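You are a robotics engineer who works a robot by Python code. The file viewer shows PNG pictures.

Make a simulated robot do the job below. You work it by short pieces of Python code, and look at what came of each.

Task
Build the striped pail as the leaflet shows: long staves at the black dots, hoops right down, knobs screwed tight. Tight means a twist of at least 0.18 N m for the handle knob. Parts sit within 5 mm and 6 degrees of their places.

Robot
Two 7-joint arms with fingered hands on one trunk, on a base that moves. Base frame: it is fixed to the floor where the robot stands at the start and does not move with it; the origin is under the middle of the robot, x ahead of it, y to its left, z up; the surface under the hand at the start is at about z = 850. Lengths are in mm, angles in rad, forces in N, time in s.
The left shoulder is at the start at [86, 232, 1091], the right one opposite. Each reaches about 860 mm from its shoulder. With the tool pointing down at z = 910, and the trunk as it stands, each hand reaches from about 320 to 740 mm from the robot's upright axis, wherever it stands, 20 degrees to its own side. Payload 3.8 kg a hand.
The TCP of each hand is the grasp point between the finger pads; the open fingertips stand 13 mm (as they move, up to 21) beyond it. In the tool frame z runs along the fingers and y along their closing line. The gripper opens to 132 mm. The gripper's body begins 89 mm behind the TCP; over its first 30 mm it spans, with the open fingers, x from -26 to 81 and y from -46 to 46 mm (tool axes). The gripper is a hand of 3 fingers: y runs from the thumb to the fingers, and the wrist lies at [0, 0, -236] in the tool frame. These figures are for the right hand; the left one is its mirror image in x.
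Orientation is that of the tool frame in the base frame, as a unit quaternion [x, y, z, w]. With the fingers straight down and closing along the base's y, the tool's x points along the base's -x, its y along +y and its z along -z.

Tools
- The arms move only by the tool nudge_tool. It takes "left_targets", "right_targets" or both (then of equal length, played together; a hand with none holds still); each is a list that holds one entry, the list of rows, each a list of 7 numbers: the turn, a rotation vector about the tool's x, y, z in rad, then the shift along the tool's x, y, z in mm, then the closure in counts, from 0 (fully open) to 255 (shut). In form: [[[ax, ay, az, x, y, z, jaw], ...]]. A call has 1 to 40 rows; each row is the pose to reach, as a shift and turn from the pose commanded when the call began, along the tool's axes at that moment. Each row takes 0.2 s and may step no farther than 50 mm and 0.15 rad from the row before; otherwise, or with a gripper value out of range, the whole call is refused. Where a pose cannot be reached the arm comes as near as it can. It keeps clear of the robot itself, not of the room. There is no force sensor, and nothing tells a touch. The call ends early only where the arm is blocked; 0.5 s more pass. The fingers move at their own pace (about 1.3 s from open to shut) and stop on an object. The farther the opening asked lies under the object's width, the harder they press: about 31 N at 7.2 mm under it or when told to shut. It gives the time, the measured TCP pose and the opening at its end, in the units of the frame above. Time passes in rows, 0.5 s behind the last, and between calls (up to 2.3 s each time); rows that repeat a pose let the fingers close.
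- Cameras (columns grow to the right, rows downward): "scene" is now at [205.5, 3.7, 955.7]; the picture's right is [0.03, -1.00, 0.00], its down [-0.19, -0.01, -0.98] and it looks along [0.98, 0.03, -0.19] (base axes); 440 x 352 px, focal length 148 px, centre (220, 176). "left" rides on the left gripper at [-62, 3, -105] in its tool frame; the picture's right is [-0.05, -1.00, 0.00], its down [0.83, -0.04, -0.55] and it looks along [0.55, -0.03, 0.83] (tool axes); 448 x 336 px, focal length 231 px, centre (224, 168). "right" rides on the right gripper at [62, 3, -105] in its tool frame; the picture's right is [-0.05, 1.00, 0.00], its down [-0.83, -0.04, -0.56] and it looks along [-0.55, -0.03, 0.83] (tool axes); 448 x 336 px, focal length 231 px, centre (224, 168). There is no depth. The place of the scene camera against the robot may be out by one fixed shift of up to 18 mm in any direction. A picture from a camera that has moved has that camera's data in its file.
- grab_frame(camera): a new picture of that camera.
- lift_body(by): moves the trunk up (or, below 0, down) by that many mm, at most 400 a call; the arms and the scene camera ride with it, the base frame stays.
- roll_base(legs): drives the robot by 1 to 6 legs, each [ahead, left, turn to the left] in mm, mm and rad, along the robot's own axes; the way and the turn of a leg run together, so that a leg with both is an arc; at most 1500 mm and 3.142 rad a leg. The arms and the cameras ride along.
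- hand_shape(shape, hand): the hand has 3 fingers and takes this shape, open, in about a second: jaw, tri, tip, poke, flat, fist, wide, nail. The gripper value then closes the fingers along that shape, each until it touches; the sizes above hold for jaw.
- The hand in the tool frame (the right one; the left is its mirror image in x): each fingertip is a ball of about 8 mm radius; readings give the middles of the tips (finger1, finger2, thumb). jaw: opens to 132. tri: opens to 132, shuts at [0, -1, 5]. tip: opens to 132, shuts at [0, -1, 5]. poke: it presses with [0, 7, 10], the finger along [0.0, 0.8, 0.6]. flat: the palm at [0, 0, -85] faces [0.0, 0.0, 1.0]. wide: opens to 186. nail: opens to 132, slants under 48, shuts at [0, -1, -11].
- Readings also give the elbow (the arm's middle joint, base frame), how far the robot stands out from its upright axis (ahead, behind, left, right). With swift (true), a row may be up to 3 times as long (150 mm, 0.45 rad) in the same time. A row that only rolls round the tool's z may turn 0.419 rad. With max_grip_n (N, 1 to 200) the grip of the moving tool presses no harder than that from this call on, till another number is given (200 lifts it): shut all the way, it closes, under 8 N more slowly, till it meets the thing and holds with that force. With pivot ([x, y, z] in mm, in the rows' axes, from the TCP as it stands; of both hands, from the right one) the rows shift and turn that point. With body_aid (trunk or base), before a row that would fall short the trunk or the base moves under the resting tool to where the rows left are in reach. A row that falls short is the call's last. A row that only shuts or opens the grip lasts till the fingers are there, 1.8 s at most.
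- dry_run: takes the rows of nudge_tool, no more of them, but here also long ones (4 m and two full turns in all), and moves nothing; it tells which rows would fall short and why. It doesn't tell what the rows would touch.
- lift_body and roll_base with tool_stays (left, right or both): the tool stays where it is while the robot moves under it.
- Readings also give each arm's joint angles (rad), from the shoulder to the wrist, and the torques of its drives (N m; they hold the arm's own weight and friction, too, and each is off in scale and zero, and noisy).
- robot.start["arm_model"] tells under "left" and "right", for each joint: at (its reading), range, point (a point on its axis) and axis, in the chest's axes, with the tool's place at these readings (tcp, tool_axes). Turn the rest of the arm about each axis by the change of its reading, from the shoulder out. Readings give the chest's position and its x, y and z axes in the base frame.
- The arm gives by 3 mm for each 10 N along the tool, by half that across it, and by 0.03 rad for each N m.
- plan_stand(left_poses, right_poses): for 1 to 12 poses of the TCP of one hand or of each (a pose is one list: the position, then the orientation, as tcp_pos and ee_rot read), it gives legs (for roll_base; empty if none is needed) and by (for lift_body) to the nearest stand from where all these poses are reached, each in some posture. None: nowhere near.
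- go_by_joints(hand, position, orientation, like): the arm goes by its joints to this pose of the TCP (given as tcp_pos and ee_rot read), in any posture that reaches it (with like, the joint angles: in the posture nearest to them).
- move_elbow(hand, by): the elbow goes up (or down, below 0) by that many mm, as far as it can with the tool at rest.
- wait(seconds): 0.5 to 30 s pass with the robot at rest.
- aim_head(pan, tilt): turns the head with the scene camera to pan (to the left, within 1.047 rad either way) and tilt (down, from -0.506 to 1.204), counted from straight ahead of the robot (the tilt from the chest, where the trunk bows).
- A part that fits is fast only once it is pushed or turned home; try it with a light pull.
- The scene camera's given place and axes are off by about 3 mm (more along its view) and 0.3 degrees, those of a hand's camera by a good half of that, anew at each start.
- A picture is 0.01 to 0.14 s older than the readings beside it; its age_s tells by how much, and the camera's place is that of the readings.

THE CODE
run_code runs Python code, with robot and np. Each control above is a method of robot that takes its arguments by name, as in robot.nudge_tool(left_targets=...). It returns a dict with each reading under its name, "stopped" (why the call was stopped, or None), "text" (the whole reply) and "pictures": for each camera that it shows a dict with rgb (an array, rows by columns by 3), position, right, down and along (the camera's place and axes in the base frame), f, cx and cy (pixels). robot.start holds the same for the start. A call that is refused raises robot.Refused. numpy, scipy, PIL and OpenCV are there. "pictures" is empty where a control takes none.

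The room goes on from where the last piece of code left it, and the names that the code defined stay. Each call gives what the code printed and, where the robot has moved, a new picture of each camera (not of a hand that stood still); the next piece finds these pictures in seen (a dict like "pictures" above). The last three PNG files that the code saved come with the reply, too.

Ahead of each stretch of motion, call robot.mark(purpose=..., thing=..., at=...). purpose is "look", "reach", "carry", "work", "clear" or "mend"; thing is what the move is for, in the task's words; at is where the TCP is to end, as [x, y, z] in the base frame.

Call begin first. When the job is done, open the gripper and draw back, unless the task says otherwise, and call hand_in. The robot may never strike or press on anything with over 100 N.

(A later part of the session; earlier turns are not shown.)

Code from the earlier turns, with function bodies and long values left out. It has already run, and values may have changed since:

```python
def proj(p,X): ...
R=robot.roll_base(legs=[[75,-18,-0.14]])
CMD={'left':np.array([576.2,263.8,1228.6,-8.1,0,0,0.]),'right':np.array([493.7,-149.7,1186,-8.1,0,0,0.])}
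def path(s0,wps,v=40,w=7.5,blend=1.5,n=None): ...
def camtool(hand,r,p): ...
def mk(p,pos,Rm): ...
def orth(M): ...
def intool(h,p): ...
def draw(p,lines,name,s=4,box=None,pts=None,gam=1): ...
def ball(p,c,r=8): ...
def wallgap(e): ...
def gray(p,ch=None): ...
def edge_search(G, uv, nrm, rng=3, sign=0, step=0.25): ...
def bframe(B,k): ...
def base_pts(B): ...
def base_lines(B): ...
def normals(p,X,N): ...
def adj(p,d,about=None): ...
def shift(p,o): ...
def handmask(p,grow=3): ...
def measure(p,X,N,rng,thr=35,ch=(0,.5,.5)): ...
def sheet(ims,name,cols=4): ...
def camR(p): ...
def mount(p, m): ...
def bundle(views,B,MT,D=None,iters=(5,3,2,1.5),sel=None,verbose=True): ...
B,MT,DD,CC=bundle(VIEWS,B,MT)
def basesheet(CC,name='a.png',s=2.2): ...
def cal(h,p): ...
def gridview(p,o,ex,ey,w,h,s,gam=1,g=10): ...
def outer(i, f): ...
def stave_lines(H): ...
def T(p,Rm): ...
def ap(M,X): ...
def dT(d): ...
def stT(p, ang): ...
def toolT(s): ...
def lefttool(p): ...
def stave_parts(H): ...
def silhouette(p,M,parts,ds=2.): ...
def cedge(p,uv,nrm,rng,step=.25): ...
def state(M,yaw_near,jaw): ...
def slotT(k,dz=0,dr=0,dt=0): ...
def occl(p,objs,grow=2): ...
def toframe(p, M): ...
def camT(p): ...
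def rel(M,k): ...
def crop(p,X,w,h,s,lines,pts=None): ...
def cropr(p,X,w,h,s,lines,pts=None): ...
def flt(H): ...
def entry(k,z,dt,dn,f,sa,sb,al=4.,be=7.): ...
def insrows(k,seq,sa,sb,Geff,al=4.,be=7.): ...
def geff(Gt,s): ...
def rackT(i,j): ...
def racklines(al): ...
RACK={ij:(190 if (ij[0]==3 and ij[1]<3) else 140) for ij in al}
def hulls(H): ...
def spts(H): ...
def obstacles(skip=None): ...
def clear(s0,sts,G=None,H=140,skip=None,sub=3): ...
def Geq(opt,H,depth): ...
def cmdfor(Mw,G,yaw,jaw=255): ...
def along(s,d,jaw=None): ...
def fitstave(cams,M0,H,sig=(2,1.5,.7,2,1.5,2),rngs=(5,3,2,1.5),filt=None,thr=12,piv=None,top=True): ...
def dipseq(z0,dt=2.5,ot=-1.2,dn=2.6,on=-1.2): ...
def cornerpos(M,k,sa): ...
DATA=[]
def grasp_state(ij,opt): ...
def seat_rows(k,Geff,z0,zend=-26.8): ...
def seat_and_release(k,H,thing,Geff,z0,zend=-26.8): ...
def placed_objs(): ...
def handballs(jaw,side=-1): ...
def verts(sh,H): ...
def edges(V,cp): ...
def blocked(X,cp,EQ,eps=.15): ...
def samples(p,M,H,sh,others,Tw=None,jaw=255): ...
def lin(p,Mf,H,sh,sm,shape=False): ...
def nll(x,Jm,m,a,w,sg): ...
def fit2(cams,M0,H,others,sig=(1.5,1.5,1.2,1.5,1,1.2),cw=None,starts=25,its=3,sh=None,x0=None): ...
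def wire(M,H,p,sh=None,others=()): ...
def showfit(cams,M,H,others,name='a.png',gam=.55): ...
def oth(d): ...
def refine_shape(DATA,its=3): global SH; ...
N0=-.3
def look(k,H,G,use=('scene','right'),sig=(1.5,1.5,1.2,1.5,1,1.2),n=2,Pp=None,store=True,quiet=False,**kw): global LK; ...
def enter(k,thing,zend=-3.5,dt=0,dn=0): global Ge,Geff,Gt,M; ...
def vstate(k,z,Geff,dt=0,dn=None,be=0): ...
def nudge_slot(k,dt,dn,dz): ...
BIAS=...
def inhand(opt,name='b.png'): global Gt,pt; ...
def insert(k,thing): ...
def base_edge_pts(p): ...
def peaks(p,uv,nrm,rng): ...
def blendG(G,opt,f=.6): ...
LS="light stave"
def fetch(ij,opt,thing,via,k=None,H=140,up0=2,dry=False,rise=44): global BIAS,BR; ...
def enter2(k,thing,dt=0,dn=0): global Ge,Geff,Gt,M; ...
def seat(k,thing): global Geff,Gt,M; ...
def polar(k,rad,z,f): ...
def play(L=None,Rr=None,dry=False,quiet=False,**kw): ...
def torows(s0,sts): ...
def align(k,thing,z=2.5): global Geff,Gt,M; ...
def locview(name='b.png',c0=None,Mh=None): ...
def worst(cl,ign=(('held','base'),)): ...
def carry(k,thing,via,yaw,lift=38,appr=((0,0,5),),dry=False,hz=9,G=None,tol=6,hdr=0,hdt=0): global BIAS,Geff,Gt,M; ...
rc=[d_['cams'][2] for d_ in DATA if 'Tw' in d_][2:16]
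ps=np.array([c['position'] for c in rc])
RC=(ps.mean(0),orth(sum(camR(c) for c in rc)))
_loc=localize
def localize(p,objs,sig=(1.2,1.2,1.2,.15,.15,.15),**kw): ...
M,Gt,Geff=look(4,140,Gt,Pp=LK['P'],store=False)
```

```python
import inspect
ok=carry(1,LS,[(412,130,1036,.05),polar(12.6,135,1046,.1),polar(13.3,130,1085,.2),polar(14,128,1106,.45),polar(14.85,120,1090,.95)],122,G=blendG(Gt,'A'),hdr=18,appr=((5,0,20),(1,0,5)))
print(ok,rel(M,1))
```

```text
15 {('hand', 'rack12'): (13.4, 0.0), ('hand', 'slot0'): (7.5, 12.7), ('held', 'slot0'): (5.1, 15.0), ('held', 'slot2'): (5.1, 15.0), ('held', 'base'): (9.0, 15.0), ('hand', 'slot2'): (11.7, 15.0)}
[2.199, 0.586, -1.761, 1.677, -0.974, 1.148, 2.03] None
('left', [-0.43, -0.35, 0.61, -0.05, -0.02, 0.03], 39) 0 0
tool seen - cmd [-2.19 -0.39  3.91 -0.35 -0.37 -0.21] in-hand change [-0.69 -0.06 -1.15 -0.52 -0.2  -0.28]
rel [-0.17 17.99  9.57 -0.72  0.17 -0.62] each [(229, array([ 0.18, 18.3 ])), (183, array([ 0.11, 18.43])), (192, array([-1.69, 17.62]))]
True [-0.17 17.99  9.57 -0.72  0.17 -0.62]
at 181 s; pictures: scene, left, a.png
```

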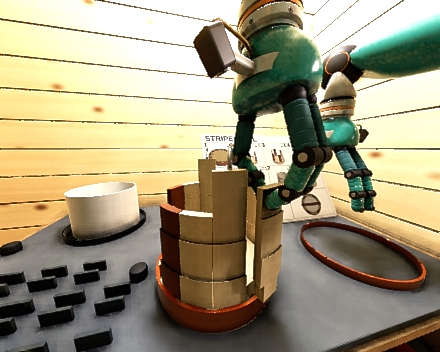

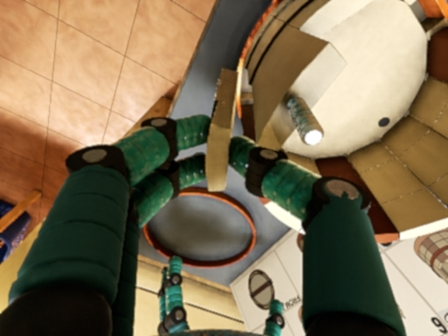

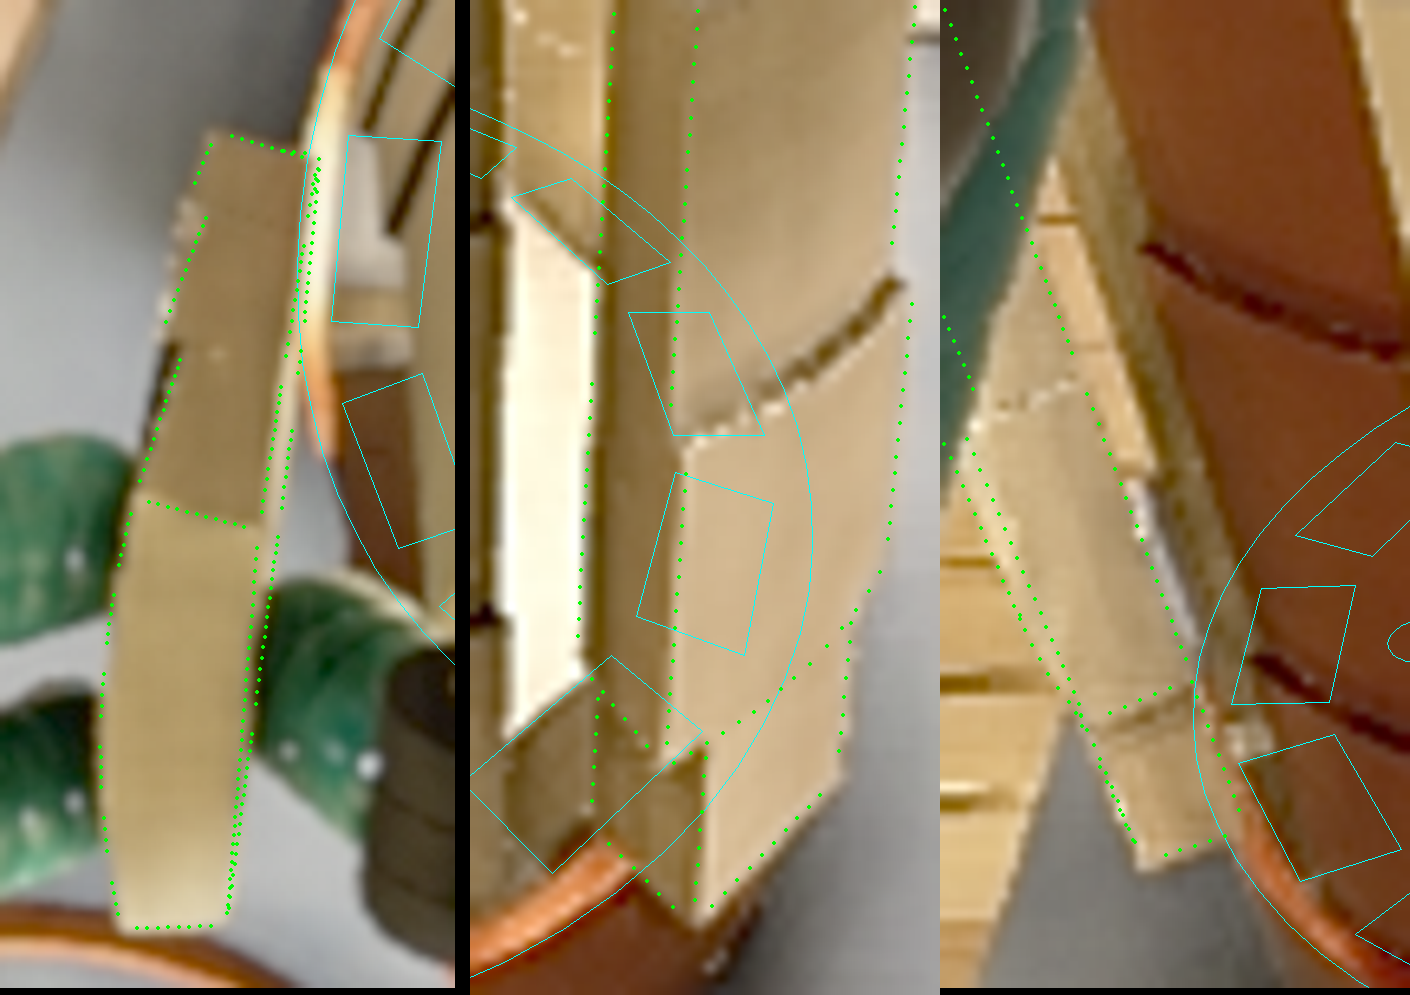

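```python
ok=insert(1,LS);print(ok,LK['Tw'][2,3],CMD['left'])
```

```text
('left', [-0.54, 0.49, 0.73, 0.01, 0.0, 0.04], 43) 0 0
tool seen - cmd [-1.34  0.51  2.72 -0.04 -0.27 -0.18] in-hand change [-0.16  0.04  0.19  0.22 -0.02  0.26]
rel [ 0.43 -0.9   1.48  0.24 -0.12  0.56] each [(47, array([ 0.64, -1.12])), (39, array([ 0.51, -0.81])), (55, array([ 0.34, -0.82]))]
enter tau [20.94, 3.91, 6.14, -6.01] -> [21.23, 4.25, 6.17, -5.31]
('left', [-0.06, -0.85, 1.03, -0.08, -0.05, -0.01], 43) 0 0
tool seen - cmd [-1.96  0.53  2.83 -0.09 -0.3  -0.1 ] in-hand change [ 0.04 -0.19  0.   -0.02  0.04 -0.09]
rel [ 0.29  0.11 -4.39  0.3  -0.05  0.42] each [(22, array([0.35, 0.18])), (34, array([0.23, 0.18])), (55, array([0.21, 0.12]))]
seat: z err 2.751168749389649 tau [18.51, 3.34, 4.76, -4.26]
rel [ -0.75  -0.23 -23.63  -0.49  -0.05  -0.05] each [(0, array([-0.75, -0.23])), (14, array([-0.61, -0.25])), (53, array([-0.8 , -0.34]))]
True 1001.9056675254043 [ 466.44 -110.07  996.55  122.55   -0.46    5.04  255.  ]
at 184 s; pictures: scene, left, a.png
```

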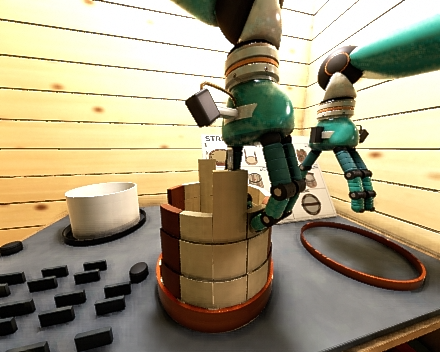

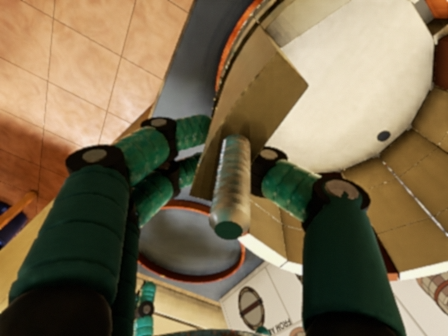

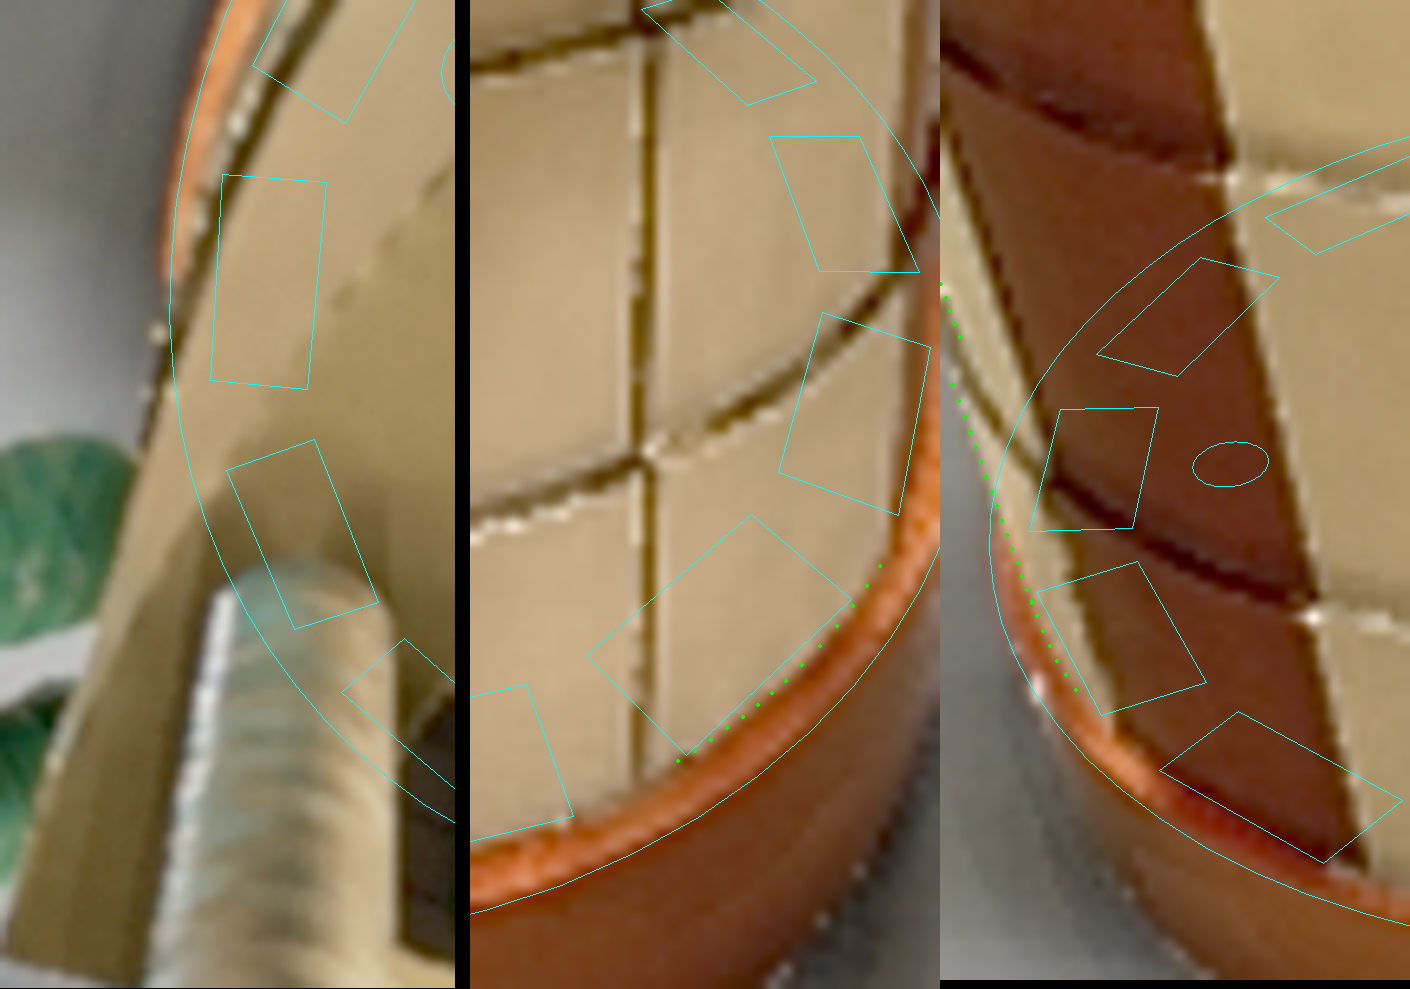

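```python
for ij in RACK: print(ij,grasp_state(ij,'A'))
for via in ([(466,-110,1095,0.0),polar(14,100,1104,.3),polar(13,110,1085,.6)],[(466,-110,1090,0.0),(475,-60,1104,.2),(470,20,1075,.55)],[(468,-108,1075,0.0),(490,-75,1092,.2),(480,10,1070,.55)]):
    fetch((1,2),'A',(LS,LS),via,1,up0=3,dry=True)
```

```text
(1, 1) [407.75 317.81 993.87  96.57  -0.     4.5  195.11]
(1, 2) [414.62 258.2  993.87  96.57  -0.     4.5  195.11]
17 {('hand', 'slot0'): (2.5, 5.0), ('hand', 'slot2'): (7.6, 1.3), ('hand', 'slot1'): (8.6, 0.0), ('hand', 'rack12'): (8.4, 15.7)}
NOT RUN
16 {('hand', 'slot0'): (2.3, 5.3), ('hand', 'slot2'): (7.6, 1.0), ('hand', 'slot1'): (8.6, 0.0), ('hand', 'rack12'): (7.9, 14.7)}
NOT RUN
16 {('hand', 'slot0'): (-4.5, 4.0), ('hand', 'slot2'): (7.4, 1.3), ('hand', 'slot1'): (8.4, 1.3), ('hand', 'rack12'): (7.9, 14.7)}
NOT RUN
at 184 s; pictures: none, as the robot has not moved
```

```python
c,n,t=bframe(B,1);print(c,n,t)
for via in ([(470,-116,1070,0.0),(472,-118,1098,0.03),(490,-60,1104,.3),(470,40,1070,.6)],[(472,-117,1075,0.0),(476,-116,1100,0.03),(490,-60,1104,.3),(470,40,1070,.6)],[(468,-118,1075,0.0),(470,-116,1102,0.03),(480,-60,1106,.3),(465,40,1070,.6)]):
    fetch((1,2),'A',(LS,LS),via,1,up0=3,dry=True,rise=36)
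```

```text
[536.12 -64.63 892.95] [-0.85 -0.53  0.  ] [ 0.53 -0.85  0.  ]
17 {('hand', 'slot0'): (3.7, 0.0), ('hand', 'slot2'): (7.6, 1.0), ('hand', 'slot1'): (8.5, 1.3), ('hand', 'rack12'): (8.0, 15.7)}
NOT RUN
17 {('hand', 'slot0'): (3.7, 0.0), ('hand', 'slot2'): (7.6, 1.0), ('hand', 'slot1'): (8.4, 1.3), ('hand', 'rack12'): (8.0, 15.7)}
NOT RUN
17 {('hand', 'slot0'): (3.7, 0.0), ('hand', 'slot2'): (7.6, 1.0), ('hand', 'slot1'): (8.6, 0.0), ('hand', 'rack12'): (8.0, 15.7)}
NOT RUN
at 184 s; pictures: none, as the robot has not moved
```

```python
ok=fetch((1,2),'A',(LS,LS),[(472,-117,1075,0.0),(476,-116,1100,0.03),(490,-60,1104,.3),(470,40,1070,.6)],1,up0=3,rise=36);print(ok)
for via in ([(420,190,1040,.1),polar(11.3,135,1050,.6)],):
    carry(11,LS,via,19,G=blendG(Gt,'A'),hdr=2,hdt=-8,appr=((3,-4,30),(0,0,8)),dry=True)
```

```text
17 {('hand', 'slot0'): (3.7, 0.0), ('hand', 'slot2'): (7.6, 1.0), ('hand', 'slot1'): (8.4, 1.3), ('hand', 'rack12'): (8.0, 15.7)}
grasp err [-2.62 -1.5  -1.47] open 12.2 q [1.957, 1.745, -1.866, 2.318, -1.311, 1.319, 1.114] None
in hand [ 0.96  1.43  1.62 -0.05 -0.21  2.19] [ -1.41  -7.1  130.09] tips [[-12.2, 11.9, 4.1], [12.0, 11.5, 3.9], [0.2, -9.4, 1.9]]
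True
15 {('hand', 'rack11'): (13.4, 0.0), ('held', 'slot12'): (7.3, 11.7), ('held', 'base'): (9.0, 15.0), ('hand', 'slot12'): (12.4, 15.0)}
NOT RUN
at 191 s; pictures: scene, left, b.png
```

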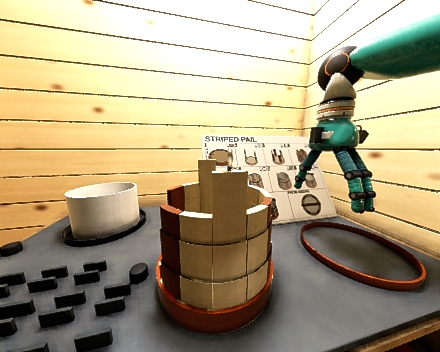

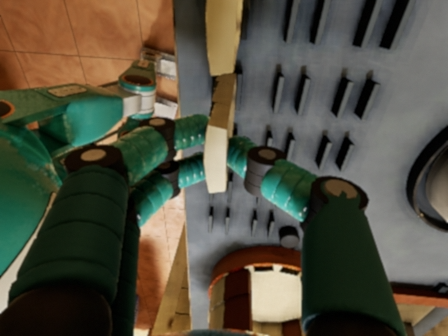

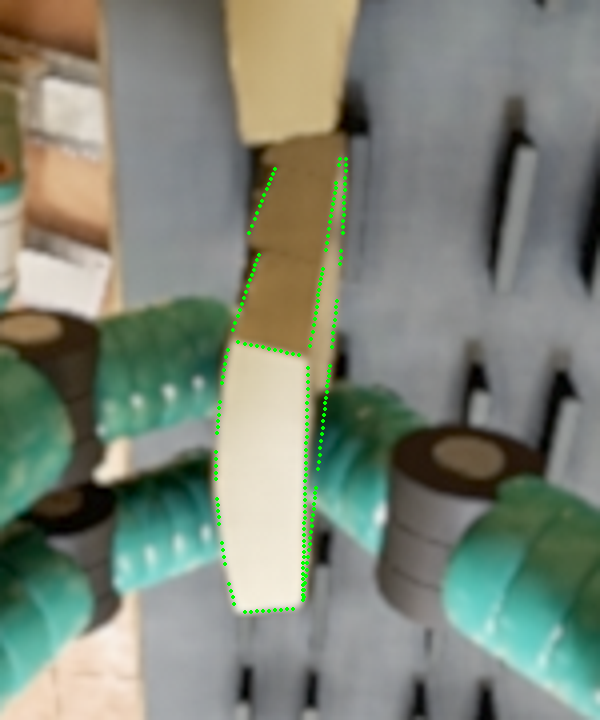

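```python
ok=carry(11,LS,[(420,190,1040,.1),polar(11.3,135,1050,.6)],19,G=blendG(Gt,'A'),hdr=2,hdt=-8,appr=((3,-4,30),(0,0,8)));print(ok)
```

```text
15 {('hand', 'rack11'): (13.4, 0.0), ('held', 'slot12'): (7.3, 11.7), ('held', 'base'): (9.0, 15.0), ('hand', 'slot12'): (12.4, 15.0)}
[1.998, 0.888, -1.646, 1.761, -1.199, 1.412, 0.068] None
('left', [-0.8, 0.67, 1.09, -0.02, 0.06, -0.03], 61) 0 0
tool seen - cmd [-0.47  0.68  3.29 -0.12  0.48 -0.34] in-hand change [ 0.75 -0.13  0.2  -1.75 -0.94 -0.15]
rel [12.02 -1.8  10.4  -2.11 -1.41 -0.28] each [(238, array([13.72, -2.03])), (59, array([12.05, -3.21])), (0, array([12.02, -1.8 ]))]
True
at 195 s; pictures: scene, left, a.png
```

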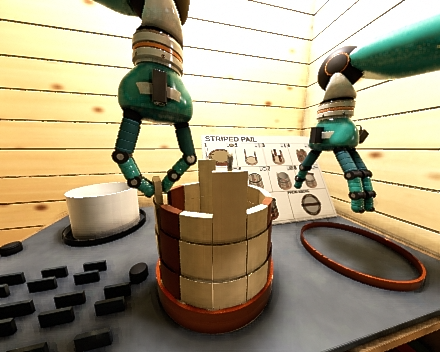

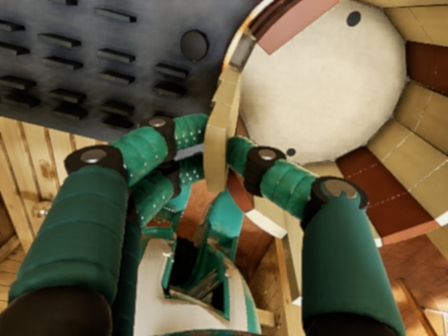

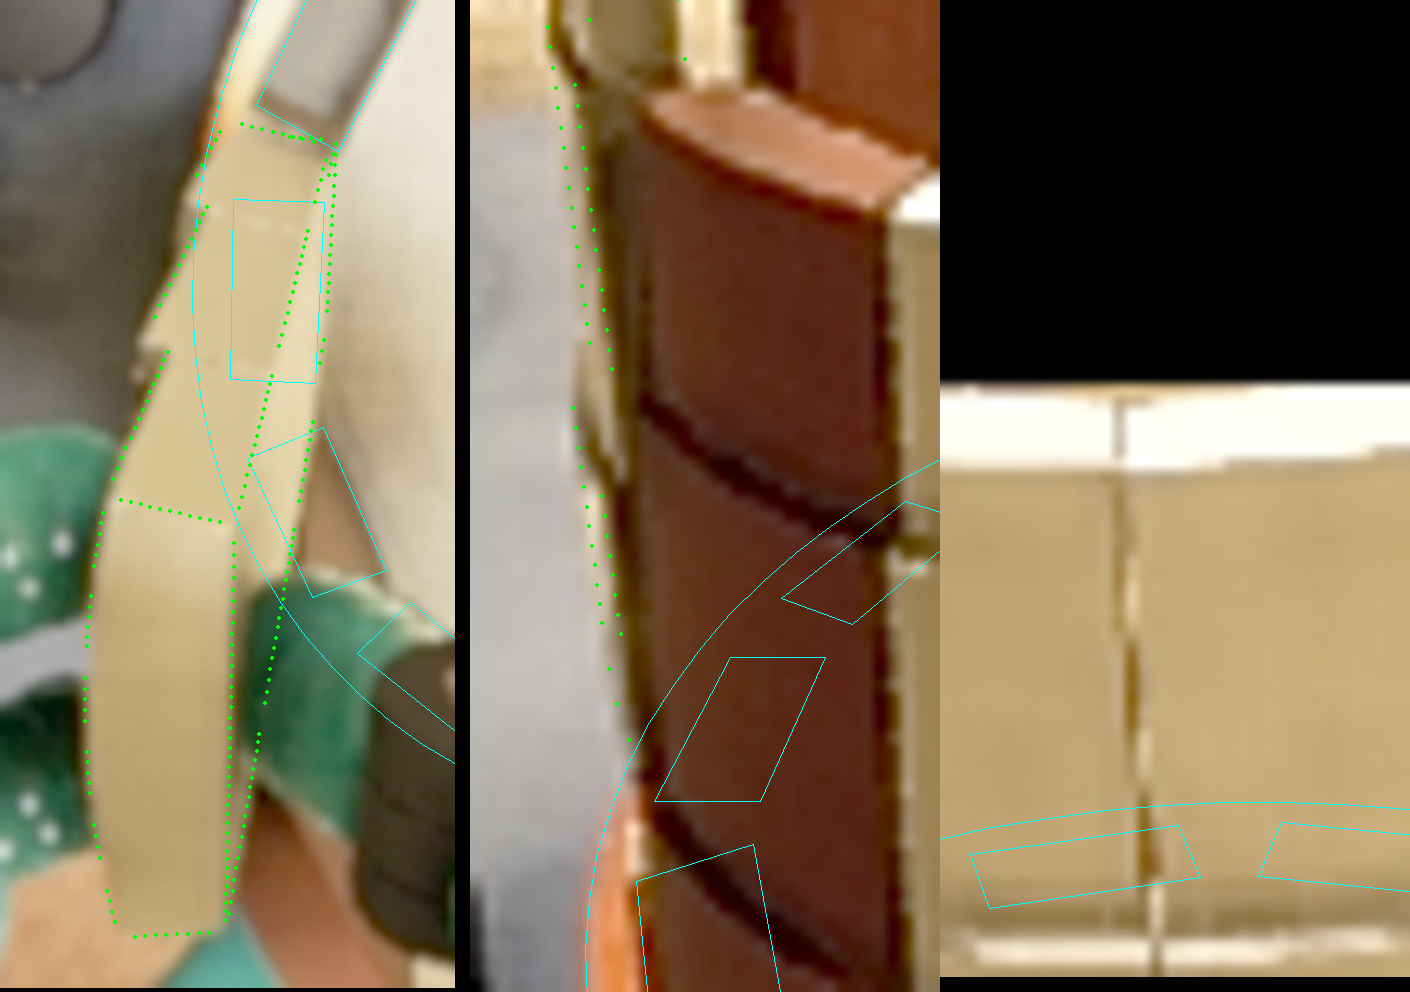

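```python
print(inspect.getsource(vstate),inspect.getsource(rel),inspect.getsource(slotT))
align(11,LS)
```

```text
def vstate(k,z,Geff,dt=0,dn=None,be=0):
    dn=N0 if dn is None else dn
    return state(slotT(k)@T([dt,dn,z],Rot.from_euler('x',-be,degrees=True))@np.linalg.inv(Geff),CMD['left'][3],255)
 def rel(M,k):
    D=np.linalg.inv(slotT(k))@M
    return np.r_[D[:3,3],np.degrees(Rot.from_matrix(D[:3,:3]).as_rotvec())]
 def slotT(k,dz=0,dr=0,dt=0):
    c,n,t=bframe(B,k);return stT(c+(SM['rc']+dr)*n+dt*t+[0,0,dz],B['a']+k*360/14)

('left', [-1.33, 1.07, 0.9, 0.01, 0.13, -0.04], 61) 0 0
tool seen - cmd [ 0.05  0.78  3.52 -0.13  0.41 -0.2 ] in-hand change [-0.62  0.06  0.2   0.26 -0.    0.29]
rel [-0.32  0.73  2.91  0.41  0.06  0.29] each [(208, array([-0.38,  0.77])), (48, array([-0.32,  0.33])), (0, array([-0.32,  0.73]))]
at 196 s; pictures: scene, left, a.png
```

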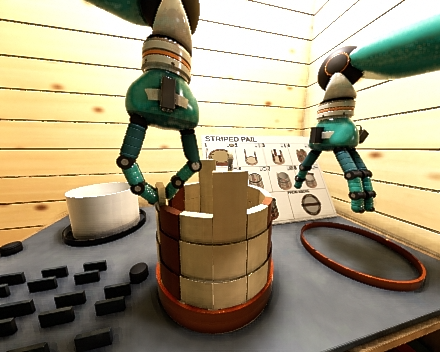

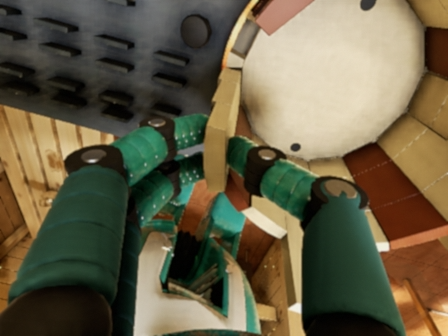

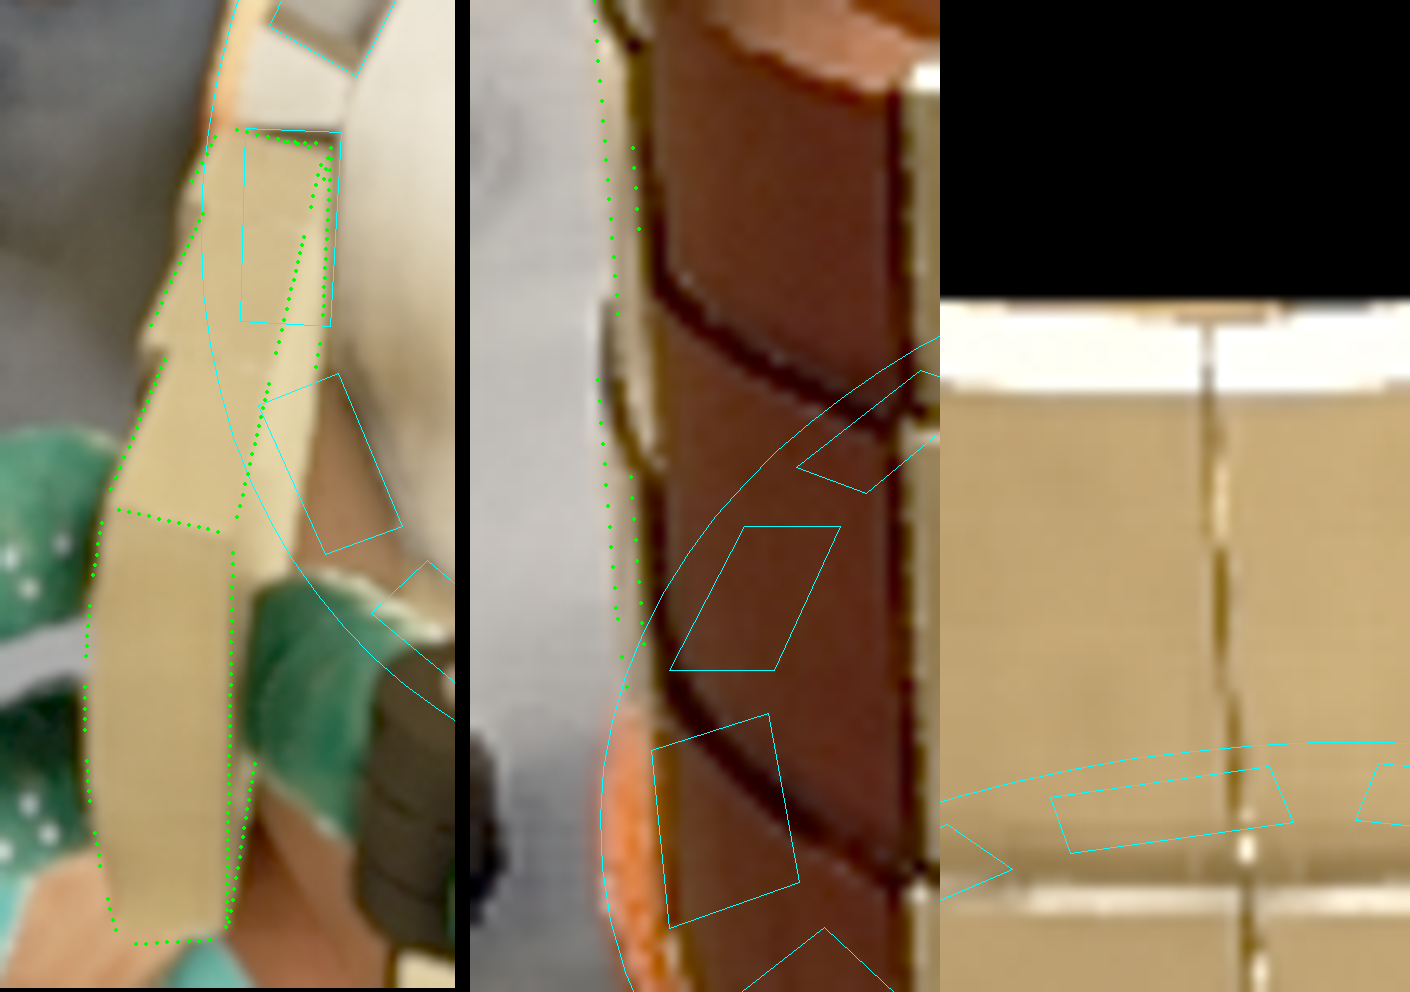

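```python
ok=enter2(11,LS) and seat(11,LS);print(ok,LK['Tw'][2,3],CMD['left'])
if ok:
    for via in ([(490,70,1045,.3)],):
        fetch((1,1),'A',(LS,LS),via,11,up0=3,dry=True)
```

```text
enter tau [21.35, 2.93, 6.57, -4.53] -> [21.4, 3.65, 6.57, -3.96]
('left', [-0.89, 1.2, 0.3, 0.03, 0.08, -0.02], 57) 0 0
tool seen - cmd [ 0.55  0.42  2.52 -0.19  0.42 -0.23] in-hand change [ 0.11 -0.   -0.31  0.04 -0.61  0.16]
rel [ 1.8  -0.68 -5.81  0.43 -0.56  0.4 ] each [(206, array([ 2.09, -0.77])), (21, array([ 1.81, -0.65])), (0, array([ 1.8 , -0.68]))]
seat: z err 5.774658874496936 tau [16.12, 1.64, 3.76, -2.98]
rel [  0.47   0.12 -22.02   0.56  -0.19   0.63] each [(164, array([0.37, 0.32])), (8, array([ 0.45, -1.34])), (0, array([0.47, 0.12]))]
False 1000.9664079950743 [507.22  13.06 992.93  17.25  -1.62   6.47 255.  ]
at 198 s; pictures: scene, left, a.png
```

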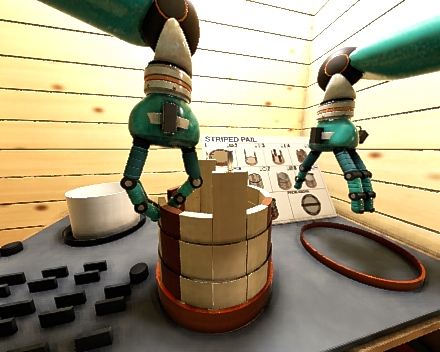

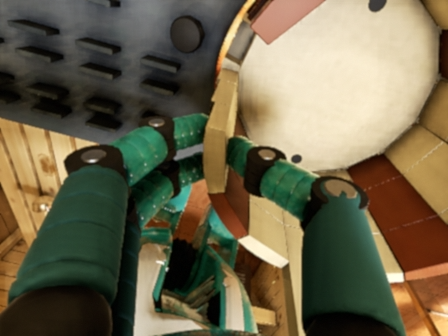

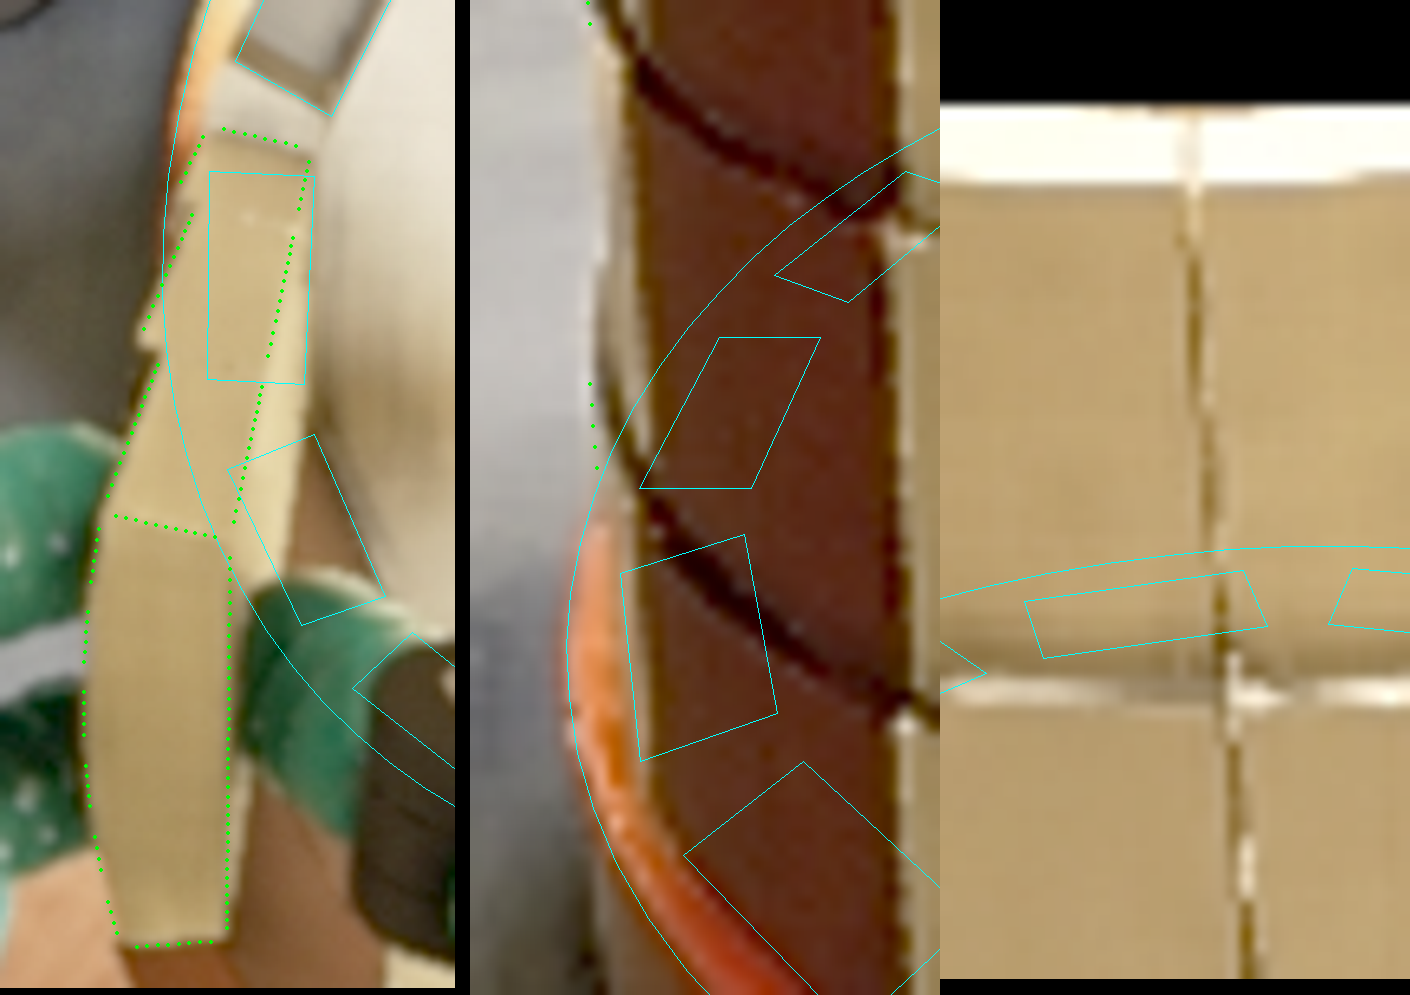

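```python
ok=fetch((1,1),'A',(LS,LS),[(490,70,1045,.3)],11,up0=4);print(ok)
if ok:
  for via in ([(430,240,1040,.1),polar(10.3,140,1045,.75)],):
    carry(10,LS,via,-6,G=blendG(Gt,'A'),hdr=18,appr=((5,0,12),(1,0,4)),dry=True)
```

```text
14 {('hand', 'slot12'): (7.6, 1.0), ('hand', 'slot11'): (7.6, 0.0), ('hand', 'rack11'): (7.5, 12.7)}
grasp err [-1.95 -0.91 -2.17] open 12.3 q [1.922, 1.923, -1.866, 2.278, -1.326, 1.377, 0.904] None
in hand [ 0.9   1.23  1.87 -0.09 -0.64 -0.13] [ -2.29  -7.4  129.82] tips [[-12.3, 11.1, 3.8], [11.6, 12.7, 4.2], [0.1, -8.8, 2.0]]
True
18 {('held', 'slot9'): (5.1, 18.0), ('held', 'slot11'): (5.1, 18.0), ('hand', 'slot9'): (13.4, 18.0), ('hand', 'slot11'): (11.7, 18.0), ('held', 'base'): (9.0, 18.0)}
NOT RUN
at 205 s; pictures: scene, left, b.png
```

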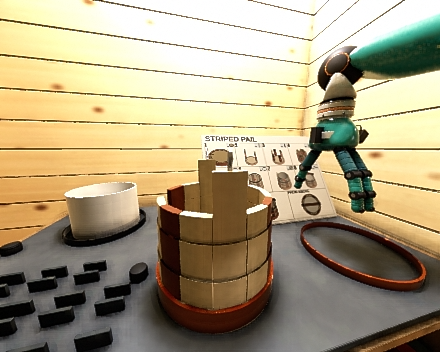

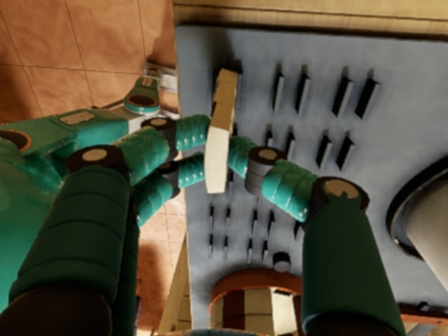

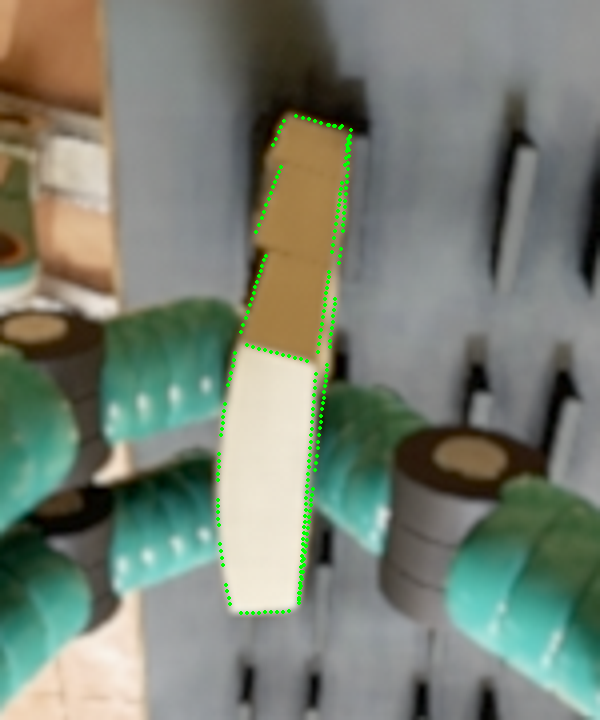

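```python
ok=carry(10,LS,[(430,240,1040,.1),polar(10.3,140,1045,.75)],-6,G=blendG(Gt,'A'),hdr=18,appr=((5,0,12),(1,0,4)));print(ok)
```

```text
18 {('held', 'slot9'): (5.1, 18.0), ('held', 'slot11'): (5.1, 18.0), ('hand', 'slot9'): (13.4, 18.0), ('hand', 'slot11'): (11.7, 18.0), ('held', 'base'): (9.0, 18.0)}
[1.946, 0.904, -1.616, 1.681, -1.255, 1.45, -0.421] None
('left', [-0.78, 1.5, 1.53, 0.04, 0.09, -0.11], 49) 0 0
tool seen - cmd [ 0.94 -0.79  2.81 -0.07  0.42 -0.09] in-hand change [-0.48  0.24 -2.01 -0.89 -0.07 -0.44]
rel [ 1.92 15.73  7.62 -0.98 -0.49 -0.52] each [(228, array([ 2.19, 15.5 ])), (57, array([ 1.13, 16.07])), (0, array([ 1.92, 15.73]))]
True
at 209 s; pictures: scene, left, a.png
```

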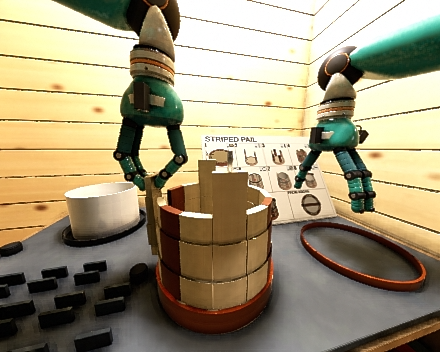

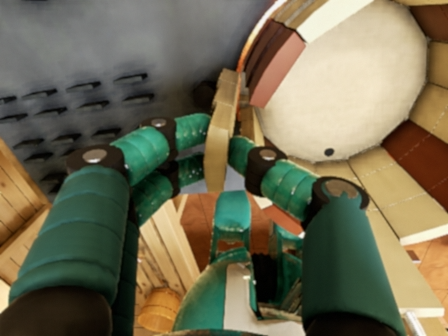

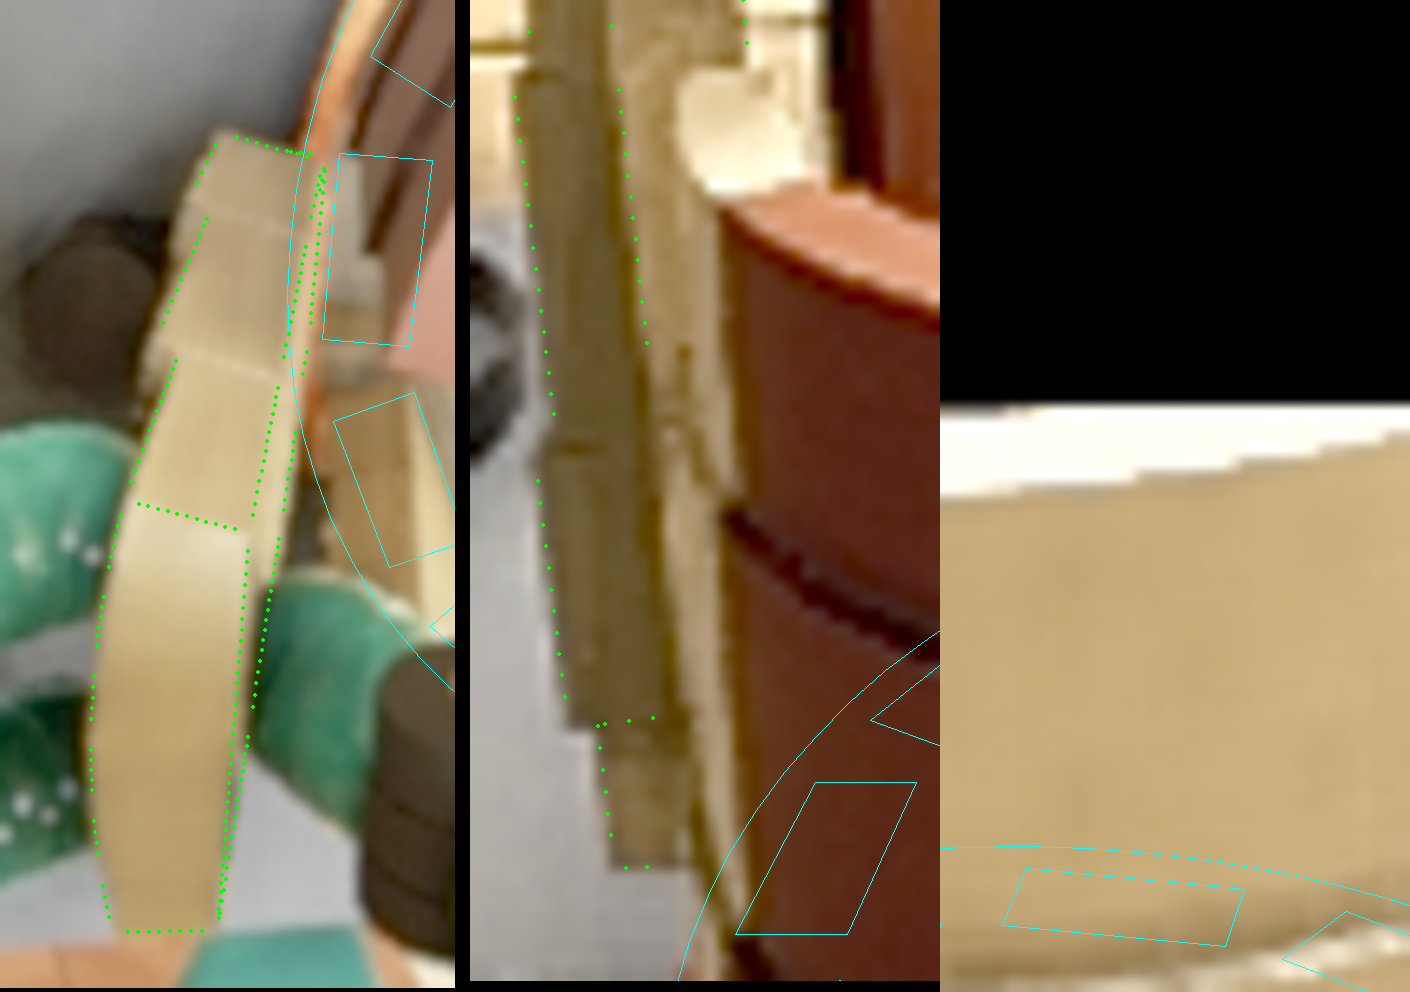

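```python
align(10,LS,z=3)
```

```text
('left', [-0.87, 0.84, 1.46, -0.0, 0.1, 0.01], 48) 0 0
tool seen - cmd [ 0.3  -0.23  3.32 -0.05  0.5  -0.04] in-hand change [ 0.23 -0.13  0.92  0.12  0.24  0.05]
rel [-0.83  0.49  4.46  0.18  0.16  0.07] each [(131, array([-1.27,  0.65])), (0, array([-0.83,  0.49])), (0, array([-0.83,  0.49]))]
at 210 s; pictures: scene, left, a.png
```

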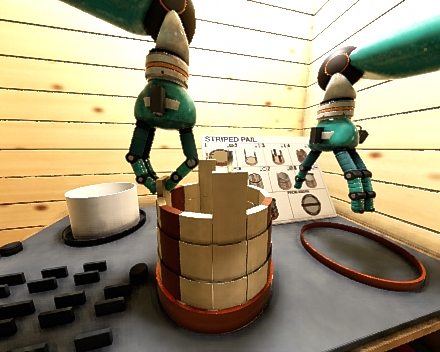

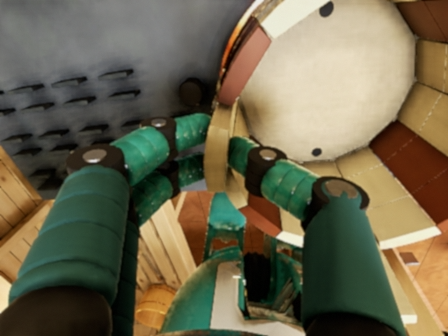

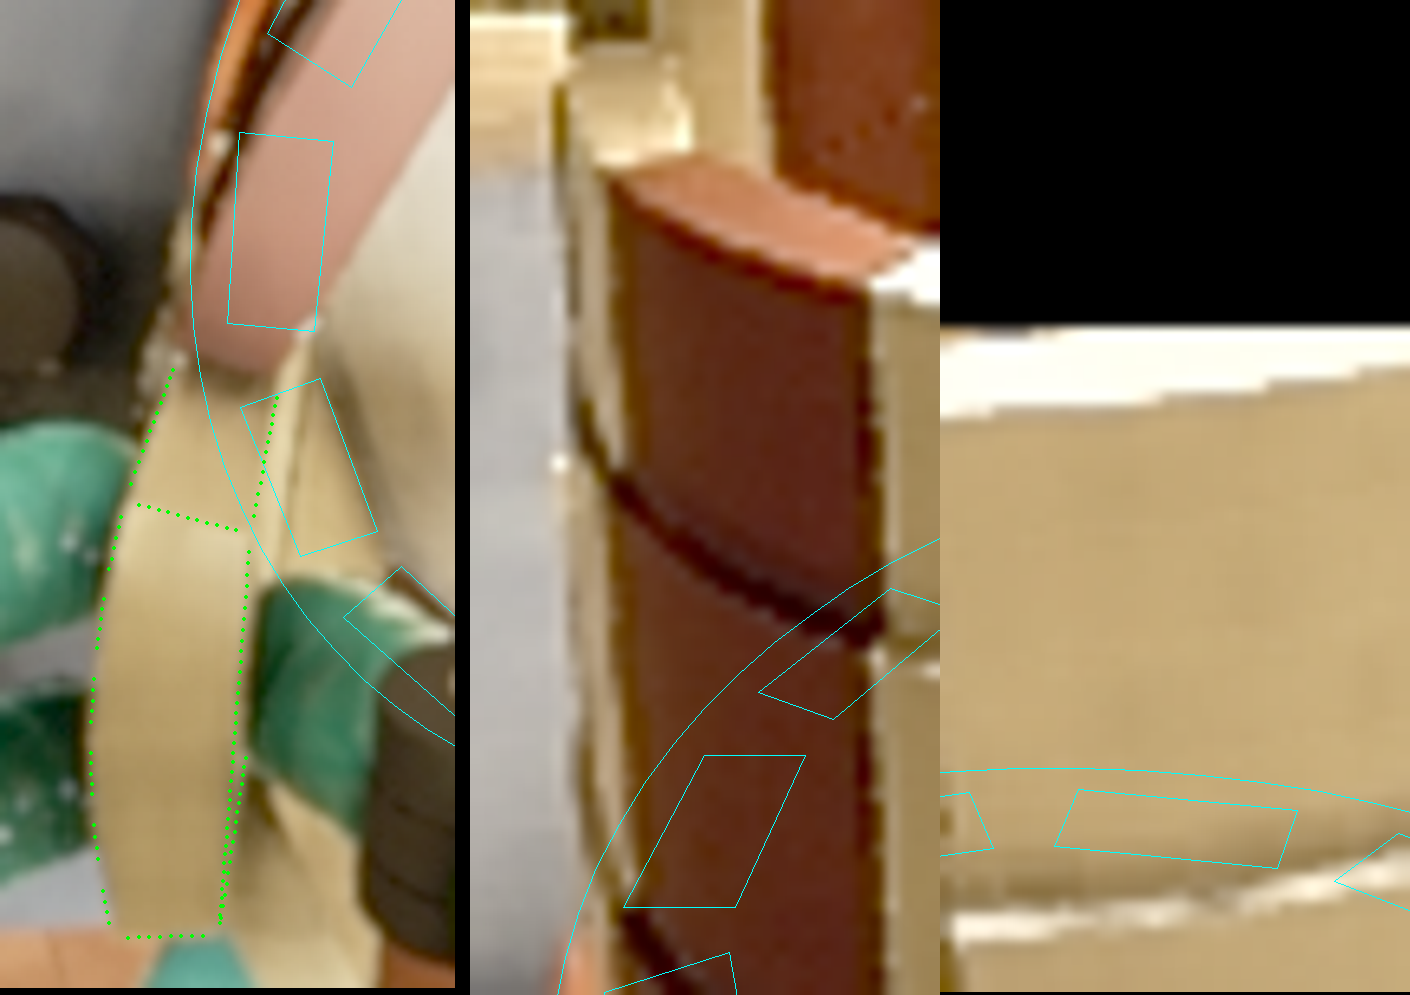

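```python
print(N0)
ok=enter2(10,LS,dt=-.5,dn=0.15);print(ok)
if ok: print(seat(10,LS),LK['Tw'][2,3],CMD['left'])
```

```text
-0.3
enter tau [21.84, 3.29, 6.48, -4.38] -> [21.93, 3.14, 6.57, -4.03]
('left', [-0.72, 1.05, 1.41, -0.01, 0.09, 0.0], 43) 0 0
tool seen - cmd [-0.12 -0.06  2.97 -0.05  0.55 -0.11] in-hand change [ 0.07  0.   -0.08 -0.15 -0.27 -0.08]
rel [-0.2  -0.44 -4.95 -0.04 -0.16 -0.  ] each [(115, array([ 1.03, -0.66])), (0, array([-0.2 , -0.44])), (0, array([-0.2 , -0.44]))]
True
seat: z err 3.128009077787169 tau [18.38, 2.31, 5.07, -3.95]
rel [  1.2   -0.24 -23.14  -0.05  -0.27  -0.16] each [(68, array([ 0.82, -0.13])), (0, array([ 1.2 , -0.24])), (0, array([ 1.2 , -0.24]))]
True 1000.7021596278332 [544.42  18.8  994.37  -5.69  -0.97   5.64 255.  ]
at 212 s; pictures: scene, left, a.png
```

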